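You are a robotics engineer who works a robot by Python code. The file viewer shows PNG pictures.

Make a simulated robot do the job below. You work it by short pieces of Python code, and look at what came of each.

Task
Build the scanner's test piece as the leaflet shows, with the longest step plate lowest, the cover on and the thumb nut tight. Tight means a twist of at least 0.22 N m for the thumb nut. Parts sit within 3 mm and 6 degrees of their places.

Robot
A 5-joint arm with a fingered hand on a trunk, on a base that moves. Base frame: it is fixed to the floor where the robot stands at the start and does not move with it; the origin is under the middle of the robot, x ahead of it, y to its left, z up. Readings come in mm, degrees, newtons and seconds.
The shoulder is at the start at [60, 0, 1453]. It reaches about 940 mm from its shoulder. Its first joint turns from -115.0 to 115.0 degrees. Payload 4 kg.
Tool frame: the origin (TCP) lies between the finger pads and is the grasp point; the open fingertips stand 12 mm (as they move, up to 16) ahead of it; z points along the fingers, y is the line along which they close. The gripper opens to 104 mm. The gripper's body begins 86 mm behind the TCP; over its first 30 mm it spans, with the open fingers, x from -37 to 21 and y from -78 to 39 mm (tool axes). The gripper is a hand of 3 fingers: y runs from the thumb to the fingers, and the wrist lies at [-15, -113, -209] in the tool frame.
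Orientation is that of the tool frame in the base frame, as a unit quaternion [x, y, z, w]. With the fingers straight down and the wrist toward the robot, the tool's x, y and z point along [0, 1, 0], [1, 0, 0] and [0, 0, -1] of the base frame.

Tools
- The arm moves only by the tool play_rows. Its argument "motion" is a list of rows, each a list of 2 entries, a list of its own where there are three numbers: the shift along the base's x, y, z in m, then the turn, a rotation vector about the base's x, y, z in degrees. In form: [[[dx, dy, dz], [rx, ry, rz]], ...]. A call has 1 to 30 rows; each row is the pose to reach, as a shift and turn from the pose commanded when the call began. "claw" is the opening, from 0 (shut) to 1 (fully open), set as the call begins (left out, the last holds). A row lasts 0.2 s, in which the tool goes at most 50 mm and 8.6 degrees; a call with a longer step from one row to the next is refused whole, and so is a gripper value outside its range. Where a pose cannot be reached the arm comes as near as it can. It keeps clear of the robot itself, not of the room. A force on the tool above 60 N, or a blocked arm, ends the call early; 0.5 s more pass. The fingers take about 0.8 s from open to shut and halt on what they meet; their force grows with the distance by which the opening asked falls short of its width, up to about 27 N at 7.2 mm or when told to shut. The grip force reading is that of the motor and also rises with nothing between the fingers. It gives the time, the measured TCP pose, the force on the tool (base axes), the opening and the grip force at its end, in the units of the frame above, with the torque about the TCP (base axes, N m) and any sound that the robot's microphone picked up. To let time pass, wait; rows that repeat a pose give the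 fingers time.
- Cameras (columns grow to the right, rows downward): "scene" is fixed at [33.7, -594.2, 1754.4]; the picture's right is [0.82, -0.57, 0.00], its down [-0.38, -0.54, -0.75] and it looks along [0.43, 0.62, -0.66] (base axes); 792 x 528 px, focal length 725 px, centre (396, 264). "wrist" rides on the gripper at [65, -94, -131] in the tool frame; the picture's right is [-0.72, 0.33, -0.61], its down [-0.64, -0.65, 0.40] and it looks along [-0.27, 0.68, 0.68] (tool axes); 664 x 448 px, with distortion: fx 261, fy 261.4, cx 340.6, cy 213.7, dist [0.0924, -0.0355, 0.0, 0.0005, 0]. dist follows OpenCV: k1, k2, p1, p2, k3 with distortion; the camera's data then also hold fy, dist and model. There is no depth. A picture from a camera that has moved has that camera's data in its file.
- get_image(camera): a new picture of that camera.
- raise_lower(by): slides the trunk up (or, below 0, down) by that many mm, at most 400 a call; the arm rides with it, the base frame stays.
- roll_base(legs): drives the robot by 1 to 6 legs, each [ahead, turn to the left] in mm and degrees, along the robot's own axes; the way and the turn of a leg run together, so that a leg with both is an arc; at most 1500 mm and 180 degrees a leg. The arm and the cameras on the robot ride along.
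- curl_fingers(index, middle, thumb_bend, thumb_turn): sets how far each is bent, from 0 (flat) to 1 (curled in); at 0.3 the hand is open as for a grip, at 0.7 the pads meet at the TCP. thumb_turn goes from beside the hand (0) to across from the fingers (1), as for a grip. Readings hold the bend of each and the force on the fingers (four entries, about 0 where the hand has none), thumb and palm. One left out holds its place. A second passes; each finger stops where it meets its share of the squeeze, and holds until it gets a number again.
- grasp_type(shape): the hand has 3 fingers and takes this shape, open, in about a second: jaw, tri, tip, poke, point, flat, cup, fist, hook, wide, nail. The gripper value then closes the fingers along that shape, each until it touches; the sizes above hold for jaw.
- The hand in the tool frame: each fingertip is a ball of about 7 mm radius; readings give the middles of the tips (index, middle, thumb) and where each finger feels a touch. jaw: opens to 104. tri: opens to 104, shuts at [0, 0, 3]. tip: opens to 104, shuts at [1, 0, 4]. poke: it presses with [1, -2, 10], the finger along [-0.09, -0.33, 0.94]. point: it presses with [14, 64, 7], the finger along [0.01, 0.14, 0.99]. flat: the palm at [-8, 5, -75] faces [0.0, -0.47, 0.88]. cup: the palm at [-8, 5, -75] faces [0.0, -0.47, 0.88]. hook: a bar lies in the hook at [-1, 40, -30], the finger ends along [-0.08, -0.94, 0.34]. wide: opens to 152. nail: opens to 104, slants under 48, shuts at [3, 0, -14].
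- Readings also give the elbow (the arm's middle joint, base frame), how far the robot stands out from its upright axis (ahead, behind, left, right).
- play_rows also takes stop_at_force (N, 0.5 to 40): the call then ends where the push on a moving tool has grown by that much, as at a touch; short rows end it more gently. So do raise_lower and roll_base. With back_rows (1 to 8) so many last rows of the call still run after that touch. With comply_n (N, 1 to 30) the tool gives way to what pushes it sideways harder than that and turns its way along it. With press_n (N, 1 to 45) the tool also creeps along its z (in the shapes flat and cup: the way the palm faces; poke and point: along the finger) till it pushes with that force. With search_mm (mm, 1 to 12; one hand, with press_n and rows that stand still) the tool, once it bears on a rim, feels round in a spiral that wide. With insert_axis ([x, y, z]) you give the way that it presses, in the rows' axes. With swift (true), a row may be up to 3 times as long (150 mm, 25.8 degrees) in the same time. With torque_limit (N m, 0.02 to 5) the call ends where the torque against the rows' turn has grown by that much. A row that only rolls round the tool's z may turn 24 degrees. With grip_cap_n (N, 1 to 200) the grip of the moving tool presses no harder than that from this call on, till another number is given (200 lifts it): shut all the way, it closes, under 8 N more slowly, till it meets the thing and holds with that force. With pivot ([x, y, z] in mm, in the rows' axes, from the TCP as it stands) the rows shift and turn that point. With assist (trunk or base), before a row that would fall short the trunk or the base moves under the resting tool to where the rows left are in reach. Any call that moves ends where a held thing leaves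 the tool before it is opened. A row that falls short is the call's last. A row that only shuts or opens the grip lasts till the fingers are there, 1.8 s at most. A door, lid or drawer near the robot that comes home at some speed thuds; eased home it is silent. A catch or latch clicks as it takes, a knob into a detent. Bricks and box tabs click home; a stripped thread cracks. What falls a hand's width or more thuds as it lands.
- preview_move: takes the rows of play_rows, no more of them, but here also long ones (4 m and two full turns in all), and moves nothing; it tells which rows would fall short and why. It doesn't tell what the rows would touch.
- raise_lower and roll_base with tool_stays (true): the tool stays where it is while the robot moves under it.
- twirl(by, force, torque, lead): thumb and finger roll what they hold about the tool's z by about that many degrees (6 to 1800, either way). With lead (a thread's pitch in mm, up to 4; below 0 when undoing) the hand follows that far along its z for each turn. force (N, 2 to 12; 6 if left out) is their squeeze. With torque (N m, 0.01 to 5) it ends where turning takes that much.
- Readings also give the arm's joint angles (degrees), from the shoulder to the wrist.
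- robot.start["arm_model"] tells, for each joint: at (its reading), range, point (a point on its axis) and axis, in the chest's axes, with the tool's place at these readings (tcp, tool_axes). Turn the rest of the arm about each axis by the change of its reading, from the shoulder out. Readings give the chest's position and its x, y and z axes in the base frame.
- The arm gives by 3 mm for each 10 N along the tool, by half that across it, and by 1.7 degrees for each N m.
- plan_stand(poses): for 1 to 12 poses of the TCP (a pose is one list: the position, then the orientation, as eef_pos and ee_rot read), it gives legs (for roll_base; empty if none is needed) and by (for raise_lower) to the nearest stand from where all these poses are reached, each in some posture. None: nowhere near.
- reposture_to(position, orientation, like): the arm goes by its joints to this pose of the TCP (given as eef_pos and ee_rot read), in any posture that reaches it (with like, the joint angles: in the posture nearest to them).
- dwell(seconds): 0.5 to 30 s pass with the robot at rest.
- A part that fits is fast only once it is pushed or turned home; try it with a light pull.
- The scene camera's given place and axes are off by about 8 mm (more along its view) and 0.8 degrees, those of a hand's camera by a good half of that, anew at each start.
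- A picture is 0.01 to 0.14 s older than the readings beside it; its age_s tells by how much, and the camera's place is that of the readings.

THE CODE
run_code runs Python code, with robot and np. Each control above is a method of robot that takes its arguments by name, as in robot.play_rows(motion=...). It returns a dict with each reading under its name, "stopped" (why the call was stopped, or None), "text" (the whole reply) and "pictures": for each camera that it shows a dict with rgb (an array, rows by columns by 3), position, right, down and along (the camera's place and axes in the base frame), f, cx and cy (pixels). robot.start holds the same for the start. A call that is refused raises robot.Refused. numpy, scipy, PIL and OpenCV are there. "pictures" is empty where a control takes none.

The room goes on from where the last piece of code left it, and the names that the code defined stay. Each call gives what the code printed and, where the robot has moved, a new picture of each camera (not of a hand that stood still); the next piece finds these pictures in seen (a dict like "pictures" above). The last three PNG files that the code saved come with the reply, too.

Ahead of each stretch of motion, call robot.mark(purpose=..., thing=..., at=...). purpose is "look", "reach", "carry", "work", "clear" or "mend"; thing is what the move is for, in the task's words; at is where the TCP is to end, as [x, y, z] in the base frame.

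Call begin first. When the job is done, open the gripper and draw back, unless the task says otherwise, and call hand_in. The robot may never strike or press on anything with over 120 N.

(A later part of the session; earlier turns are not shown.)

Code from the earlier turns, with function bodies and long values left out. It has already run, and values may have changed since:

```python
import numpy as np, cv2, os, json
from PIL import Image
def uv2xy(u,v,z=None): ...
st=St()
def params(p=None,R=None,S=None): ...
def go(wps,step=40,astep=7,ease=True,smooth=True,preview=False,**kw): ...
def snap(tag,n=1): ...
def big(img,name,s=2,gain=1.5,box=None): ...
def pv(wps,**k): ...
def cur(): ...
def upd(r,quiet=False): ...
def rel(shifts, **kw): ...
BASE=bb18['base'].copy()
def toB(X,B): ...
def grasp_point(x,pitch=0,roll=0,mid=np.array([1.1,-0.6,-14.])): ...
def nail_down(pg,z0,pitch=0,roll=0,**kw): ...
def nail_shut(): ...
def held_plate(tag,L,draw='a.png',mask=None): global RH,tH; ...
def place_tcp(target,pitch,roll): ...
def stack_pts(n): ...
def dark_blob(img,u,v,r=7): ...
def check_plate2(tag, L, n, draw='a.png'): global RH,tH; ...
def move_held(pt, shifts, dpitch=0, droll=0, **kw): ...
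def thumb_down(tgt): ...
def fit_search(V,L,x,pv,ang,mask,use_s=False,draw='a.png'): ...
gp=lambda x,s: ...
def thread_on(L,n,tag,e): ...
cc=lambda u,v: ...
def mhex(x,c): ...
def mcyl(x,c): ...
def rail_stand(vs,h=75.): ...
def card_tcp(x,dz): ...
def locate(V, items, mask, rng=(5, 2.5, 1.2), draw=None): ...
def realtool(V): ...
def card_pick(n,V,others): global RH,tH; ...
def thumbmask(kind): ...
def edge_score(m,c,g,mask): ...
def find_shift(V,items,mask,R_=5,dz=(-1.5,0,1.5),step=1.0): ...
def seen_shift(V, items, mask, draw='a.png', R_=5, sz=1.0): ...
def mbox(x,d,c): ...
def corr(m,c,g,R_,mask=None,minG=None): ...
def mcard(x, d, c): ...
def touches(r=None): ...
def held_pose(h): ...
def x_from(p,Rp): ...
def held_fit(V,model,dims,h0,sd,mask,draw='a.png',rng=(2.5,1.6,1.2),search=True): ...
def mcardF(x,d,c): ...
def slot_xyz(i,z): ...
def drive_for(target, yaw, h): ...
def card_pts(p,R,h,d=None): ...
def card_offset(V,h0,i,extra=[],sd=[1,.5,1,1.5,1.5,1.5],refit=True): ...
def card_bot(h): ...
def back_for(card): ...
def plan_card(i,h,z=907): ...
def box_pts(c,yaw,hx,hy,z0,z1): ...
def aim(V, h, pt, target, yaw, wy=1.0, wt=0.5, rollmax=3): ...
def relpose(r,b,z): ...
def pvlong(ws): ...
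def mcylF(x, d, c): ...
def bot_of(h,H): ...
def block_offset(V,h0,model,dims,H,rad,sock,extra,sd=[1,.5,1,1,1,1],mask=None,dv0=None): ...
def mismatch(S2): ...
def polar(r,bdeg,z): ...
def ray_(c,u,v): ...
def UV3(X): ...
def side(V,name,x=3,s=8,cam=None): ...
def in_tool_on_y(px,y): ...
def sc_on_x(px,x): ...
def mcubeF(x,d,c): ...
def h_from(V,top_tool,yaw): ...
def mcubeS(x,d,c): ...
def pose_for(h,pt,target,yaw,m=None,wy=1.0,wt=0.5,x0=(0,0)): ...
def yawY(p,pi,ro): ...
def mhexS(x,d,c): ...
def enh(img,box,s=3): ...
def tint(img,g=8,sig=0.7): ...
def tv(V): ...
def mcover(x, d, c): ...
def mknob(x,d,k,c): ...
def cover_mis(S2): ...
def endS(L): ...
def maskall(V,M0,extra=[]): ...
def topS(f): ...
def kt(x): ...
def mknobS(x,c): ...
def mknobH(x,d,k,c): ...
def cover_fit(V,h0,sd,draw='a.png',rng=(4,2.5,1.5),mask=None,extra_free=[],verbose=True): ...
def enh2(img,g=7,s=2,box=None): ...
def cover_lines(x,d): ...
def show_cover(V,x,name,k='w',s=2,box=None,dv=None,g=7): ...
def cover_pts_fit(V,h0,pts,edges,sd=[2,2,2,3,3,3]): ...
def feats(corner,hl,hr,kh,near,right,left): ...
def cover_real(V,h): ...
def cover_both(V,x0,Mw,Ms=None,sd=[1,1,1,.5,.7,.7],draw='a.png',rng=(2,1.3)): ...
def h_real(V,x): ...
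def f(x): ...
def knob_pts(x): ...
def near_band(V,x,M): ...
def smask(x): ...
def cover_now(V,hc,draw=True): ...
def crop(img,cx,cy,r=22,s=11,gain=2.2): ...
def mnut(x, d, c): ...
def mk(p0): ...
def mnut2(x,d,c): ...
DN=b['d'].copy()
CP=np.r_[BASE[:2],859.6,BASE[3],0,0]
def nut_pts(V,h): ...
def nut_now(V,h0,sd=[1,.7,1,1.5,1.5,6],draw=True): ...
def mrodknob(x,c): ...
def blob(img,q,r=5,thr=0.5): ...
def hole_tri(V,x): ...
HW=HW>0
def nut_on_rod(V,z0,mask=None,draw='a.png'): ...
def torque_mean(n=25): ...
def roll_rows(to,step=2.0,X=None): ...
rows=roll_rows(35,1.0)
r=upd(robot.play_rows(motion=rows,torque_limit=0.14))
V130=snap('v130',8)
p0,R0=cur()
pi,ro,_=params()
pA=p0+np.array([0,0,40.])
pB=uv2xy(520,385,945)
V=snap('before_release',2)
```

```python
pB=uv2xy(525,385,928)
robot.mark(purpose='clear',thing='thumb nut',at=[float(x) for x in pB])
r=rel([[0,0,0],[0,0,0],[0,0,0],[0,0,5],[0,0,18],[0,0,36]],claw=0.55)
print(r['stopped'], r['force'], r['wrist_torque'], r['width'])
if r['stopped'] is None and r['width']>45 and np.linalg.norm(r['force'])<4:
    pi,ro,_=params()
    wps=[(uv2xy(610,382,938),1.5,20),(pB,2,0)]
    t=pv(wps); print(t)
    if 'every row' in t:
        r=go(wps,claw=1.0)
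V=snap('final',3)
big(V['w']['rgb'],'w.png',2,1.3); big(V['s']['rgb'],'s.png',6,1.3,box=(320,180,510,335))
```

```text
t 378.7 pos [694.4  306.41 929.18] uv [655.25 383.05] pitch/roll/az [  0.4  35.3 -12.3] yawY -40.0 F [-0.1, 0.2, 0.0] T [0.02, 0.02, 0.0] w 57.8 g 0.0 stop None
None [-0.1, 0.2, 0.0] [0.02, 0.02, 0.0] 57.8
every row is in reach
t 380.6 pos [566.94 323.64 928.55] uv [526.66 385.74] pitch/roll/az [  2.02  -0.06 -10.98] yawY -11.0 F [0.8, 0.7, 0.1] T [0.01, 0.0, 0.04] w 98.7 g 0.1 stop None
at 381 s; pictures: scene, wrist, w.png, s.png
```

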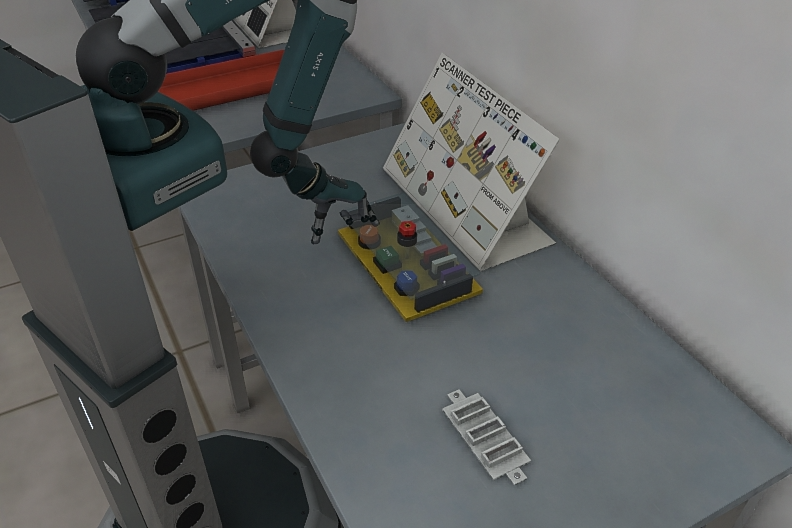

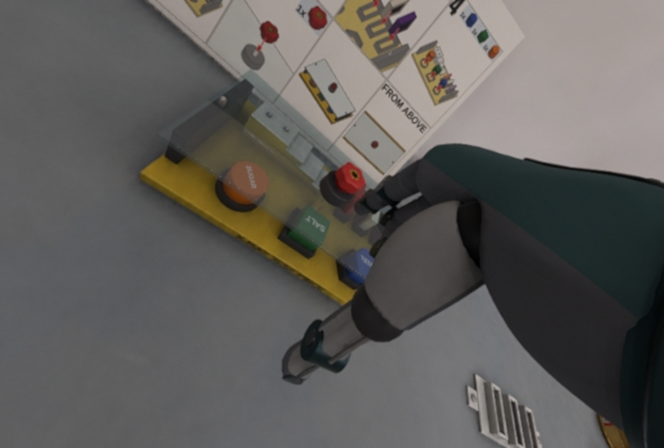

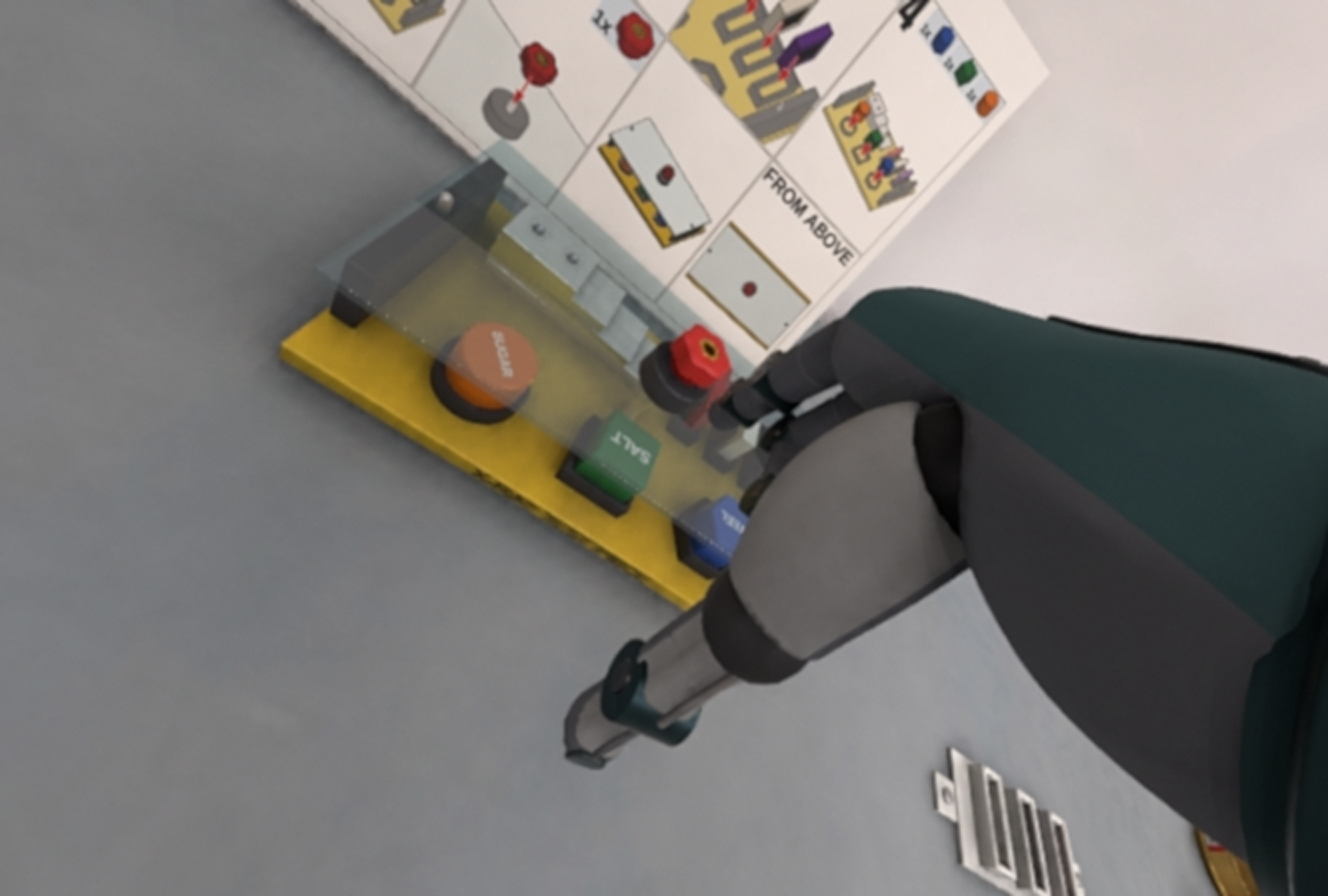

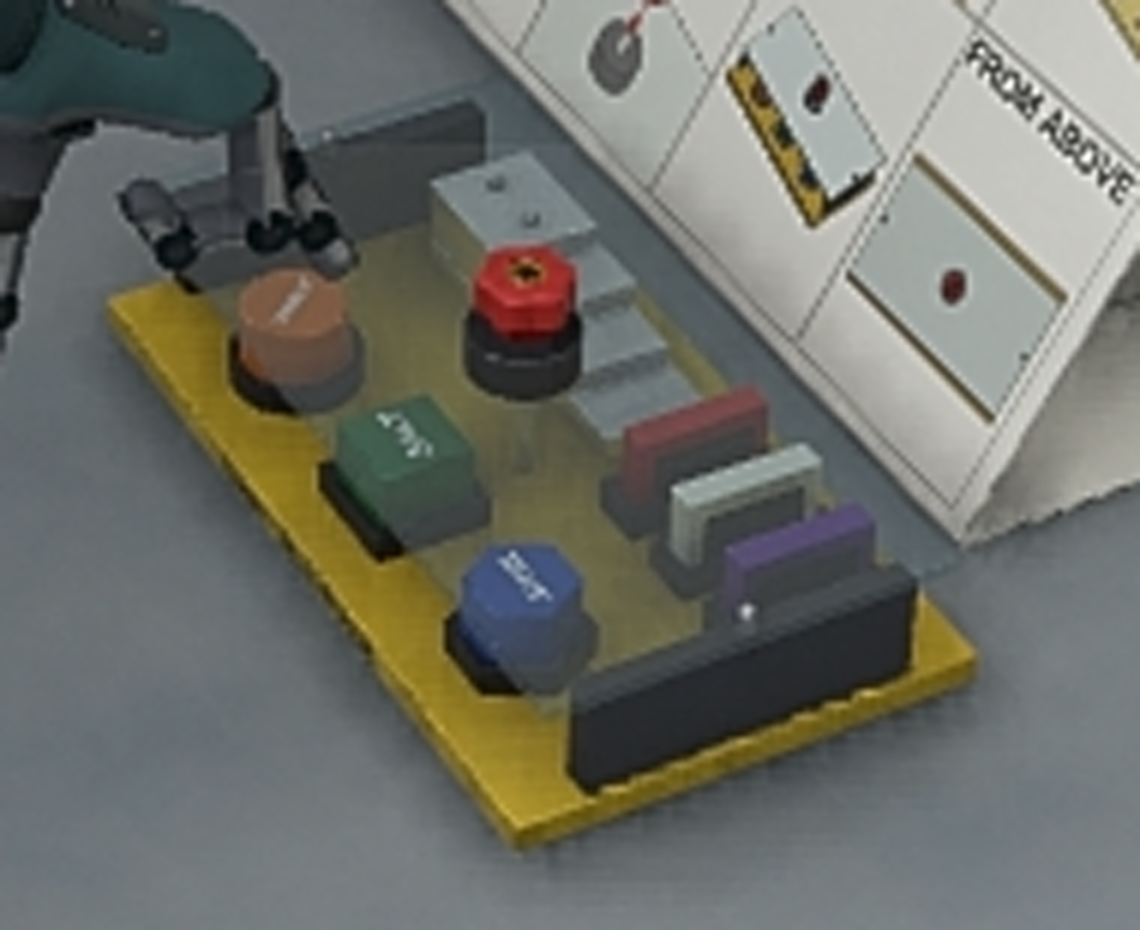

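```python
V=snap('final2',6)
big(V['w']['rgb'],'w.png',12,1.7,box=(305,150,385,220)); big(V['s']['rgb'],'s.png',20,1.7,box=(388,212,428,254))
try:
    m=np.ones(V['w']['rgb'].shape[:2],bool)
    print(type(HW), getattr(HW,'shape',None), getattr(HW,'dtype',None))
    x=nut_on_rod(V,896.5)
    print(x)
except Exception as e:
    import traceback; traceback.print_exc()
print('DN',DN,'CP',CP,'BASE',BASE)
```

```text
<class 'numpy.ndarray'> (448, 664) bool
dv_final2 [ 0.91  0.44  1.27 -0.    0.03  0.01] sd [0.46 0.41 0.18 0.07 0.08 0.05]
[('final2w', 85, 0.1)]
final2 nut top [  0.06  -0.07 897.01] yaw 22.0 tilt [-1.06  1.65] TCP real z 927.99
[692.45 304.49 897.01  21.99  -1.06   1.65]
DN [15.15  1.03 12.14  9.43 20.49  6.3   3.86] CP [692.4  304.56 859.6   -6.53   0.     0.  ] BASE [692.4  304.56 815.62  -6.53  83.73 148.9   12.33 141.44   5.86  59.33  38.77 -44.84  11.41  79.8   23.26  21.34 -79.77  21.38  41.71 -40.16 -33.75  29.19
  10.45  47.55 105.39 -24.04   2.88   3.98]
at 381 s; pictures: w.png, s.png, a.png
```

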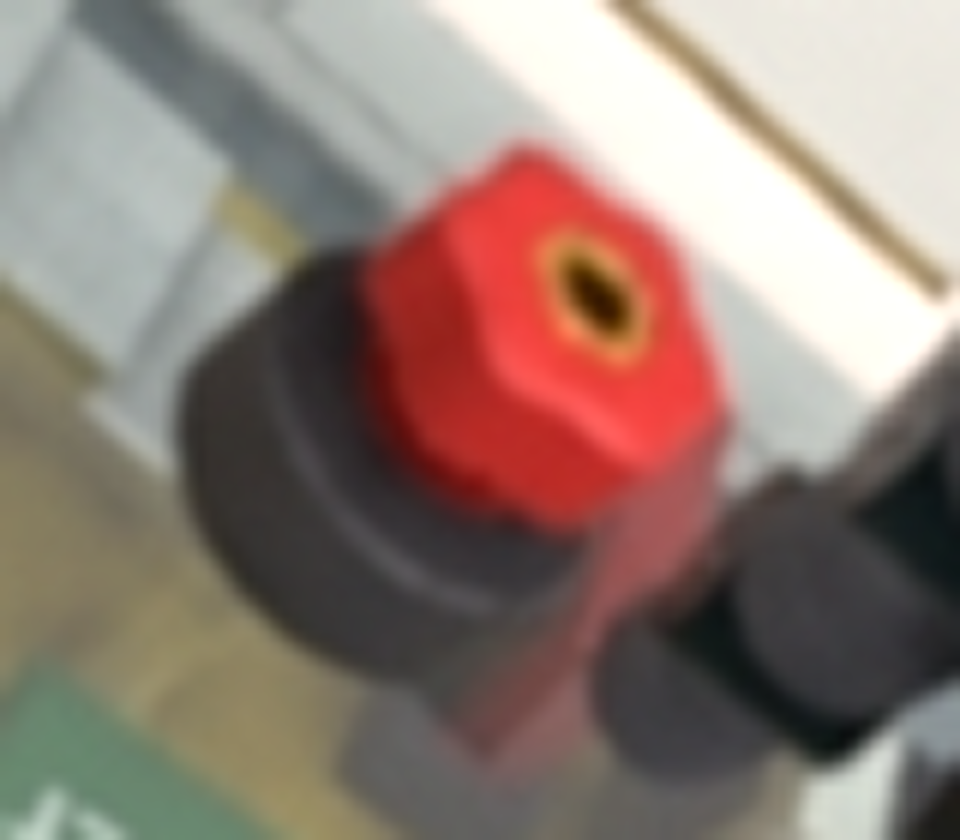

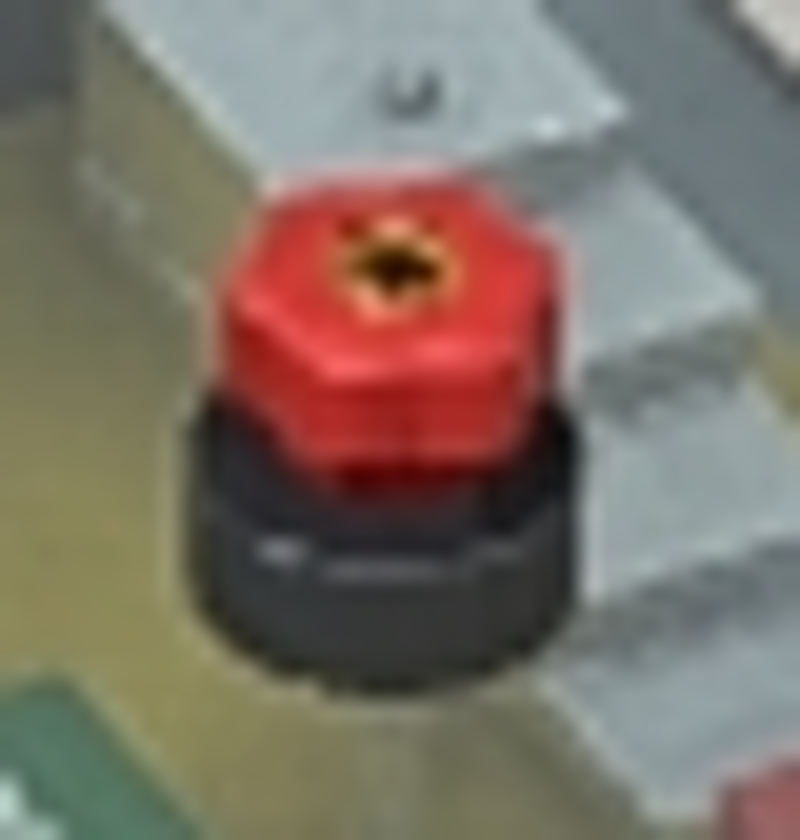

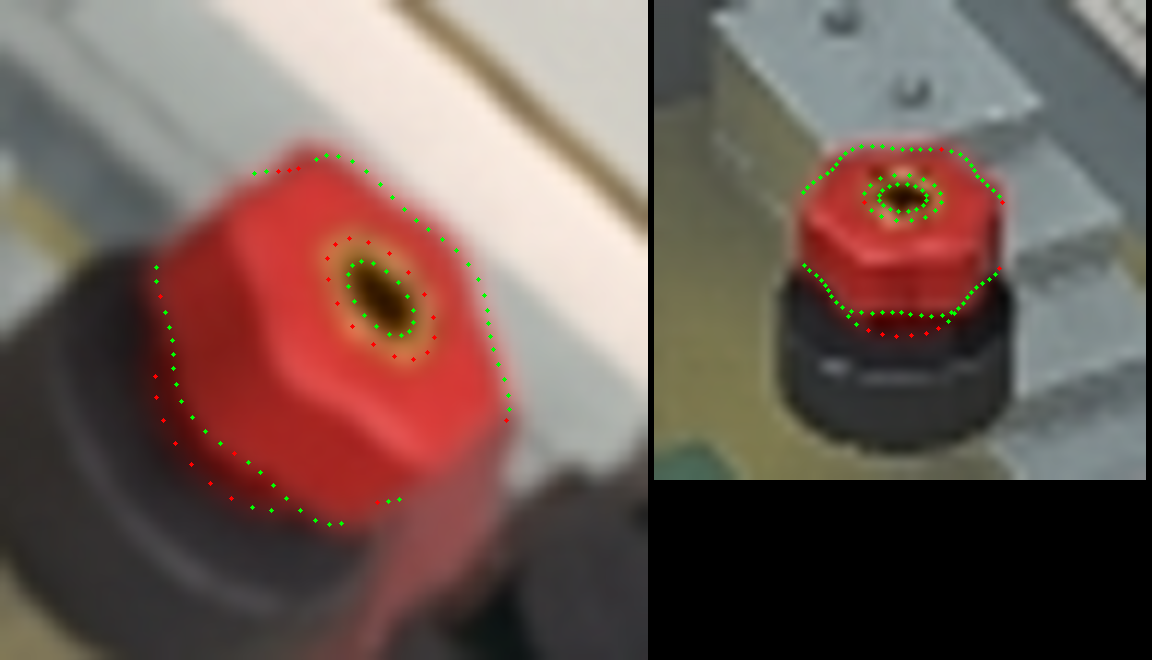

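```python
s0=robot.start['pictures']['scene']['rgb']; s1=V['s']['rgb']
d=np.abs(cv2.GaussianBlur(s0.astype(np.float32),(0,0),1)-cv2.GaussianBlur(s1.astype(np.float32),(0,0),1)).max(2)
Image.fromarray(np.vstack([np.hstack([s0,s1]),np.hstack([np.dstack([np.clip(d*4,0,255).astype(np.uint8)]*3),((s0.astype(int)+s1)//2).astype(np.uint8)])])).save('cmp.png')
print(st.r['text'][:400])
```

```text
time: 380.6
eef_pos: [568.0, 323.2, 928.8]
ee_rot: [0.771, 0.636, 0.01, 0.014]
force: [0.8, 0.7, 0.1]
wrist_torque: [0.01, 0.0, 0.04]
width: 98.7
gripper_force: 0.1
shape: tip
bend: [0.3, 0.93, 0.34, 0.97]
finger forces: [0.0, 0.1, 0.1, 0.0, 0.0, 0.1]
fingertips: [[0.4, 58.0, 1.7], [-8.7, -2.6, -47.8], [-0.1, -60.2, 1.1]]
joint angles: [24.7, 58.5, 0.0, 146.6, 0.0, -64.2, -0.1]
elbow: [560.3, 309.
at 381 s; pictures: cmp.png
```

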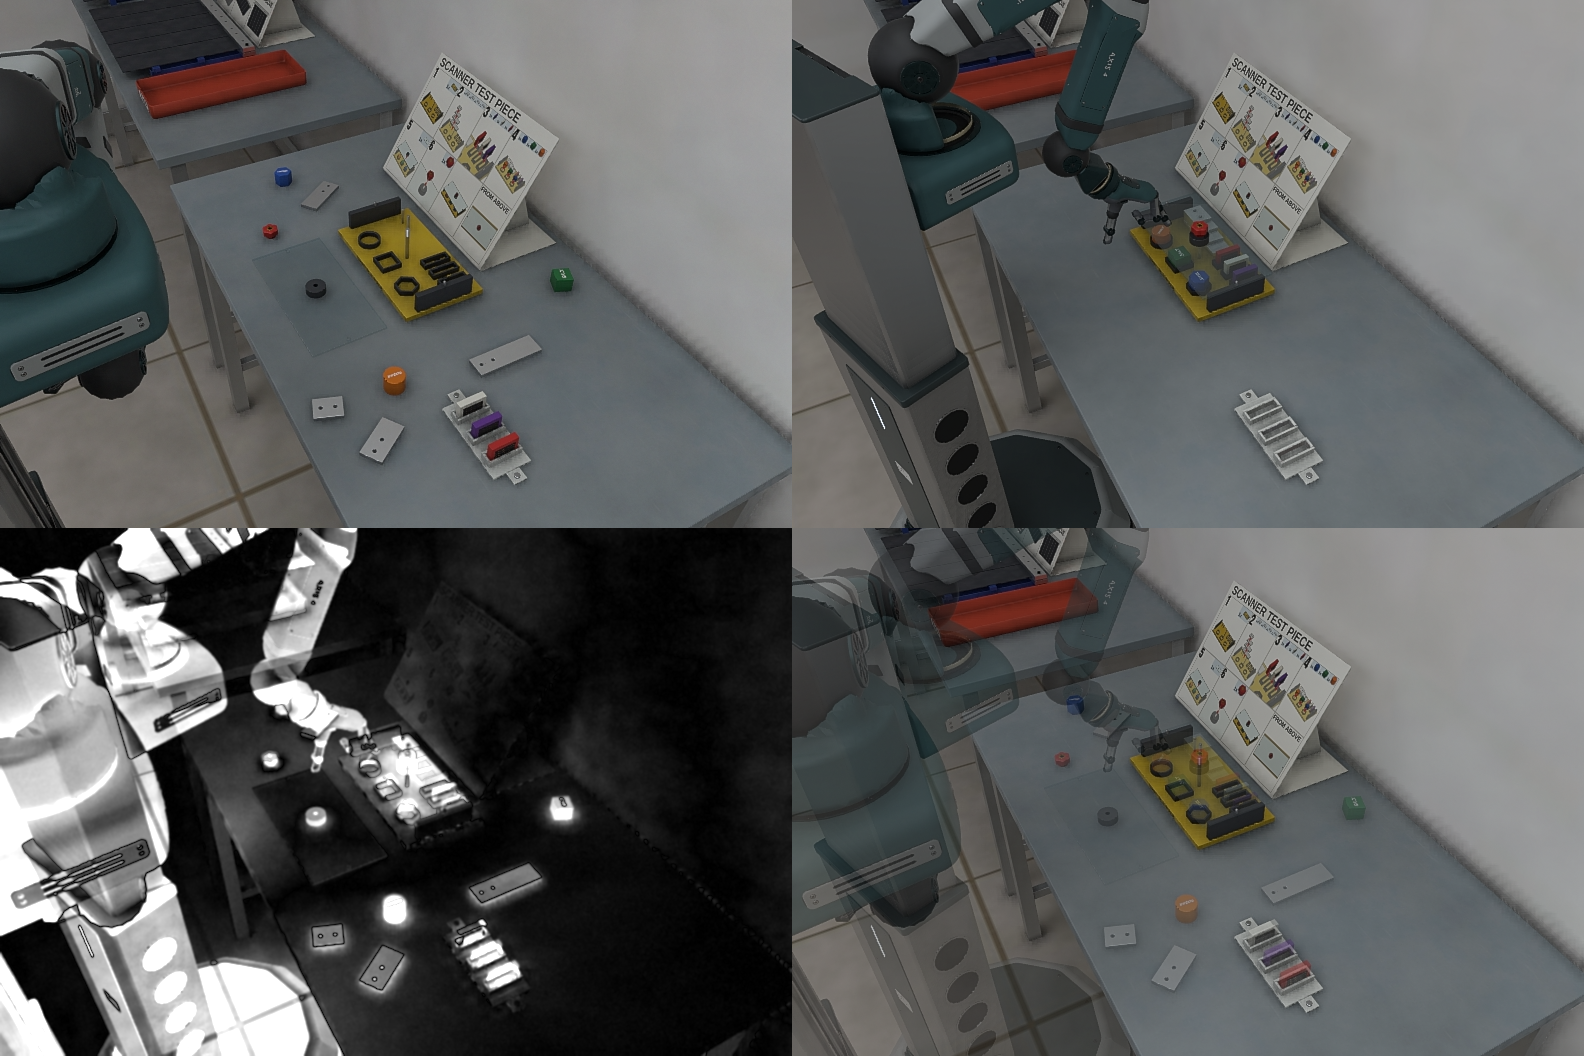

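Request:
hand_in()

```text
Handed in.
```

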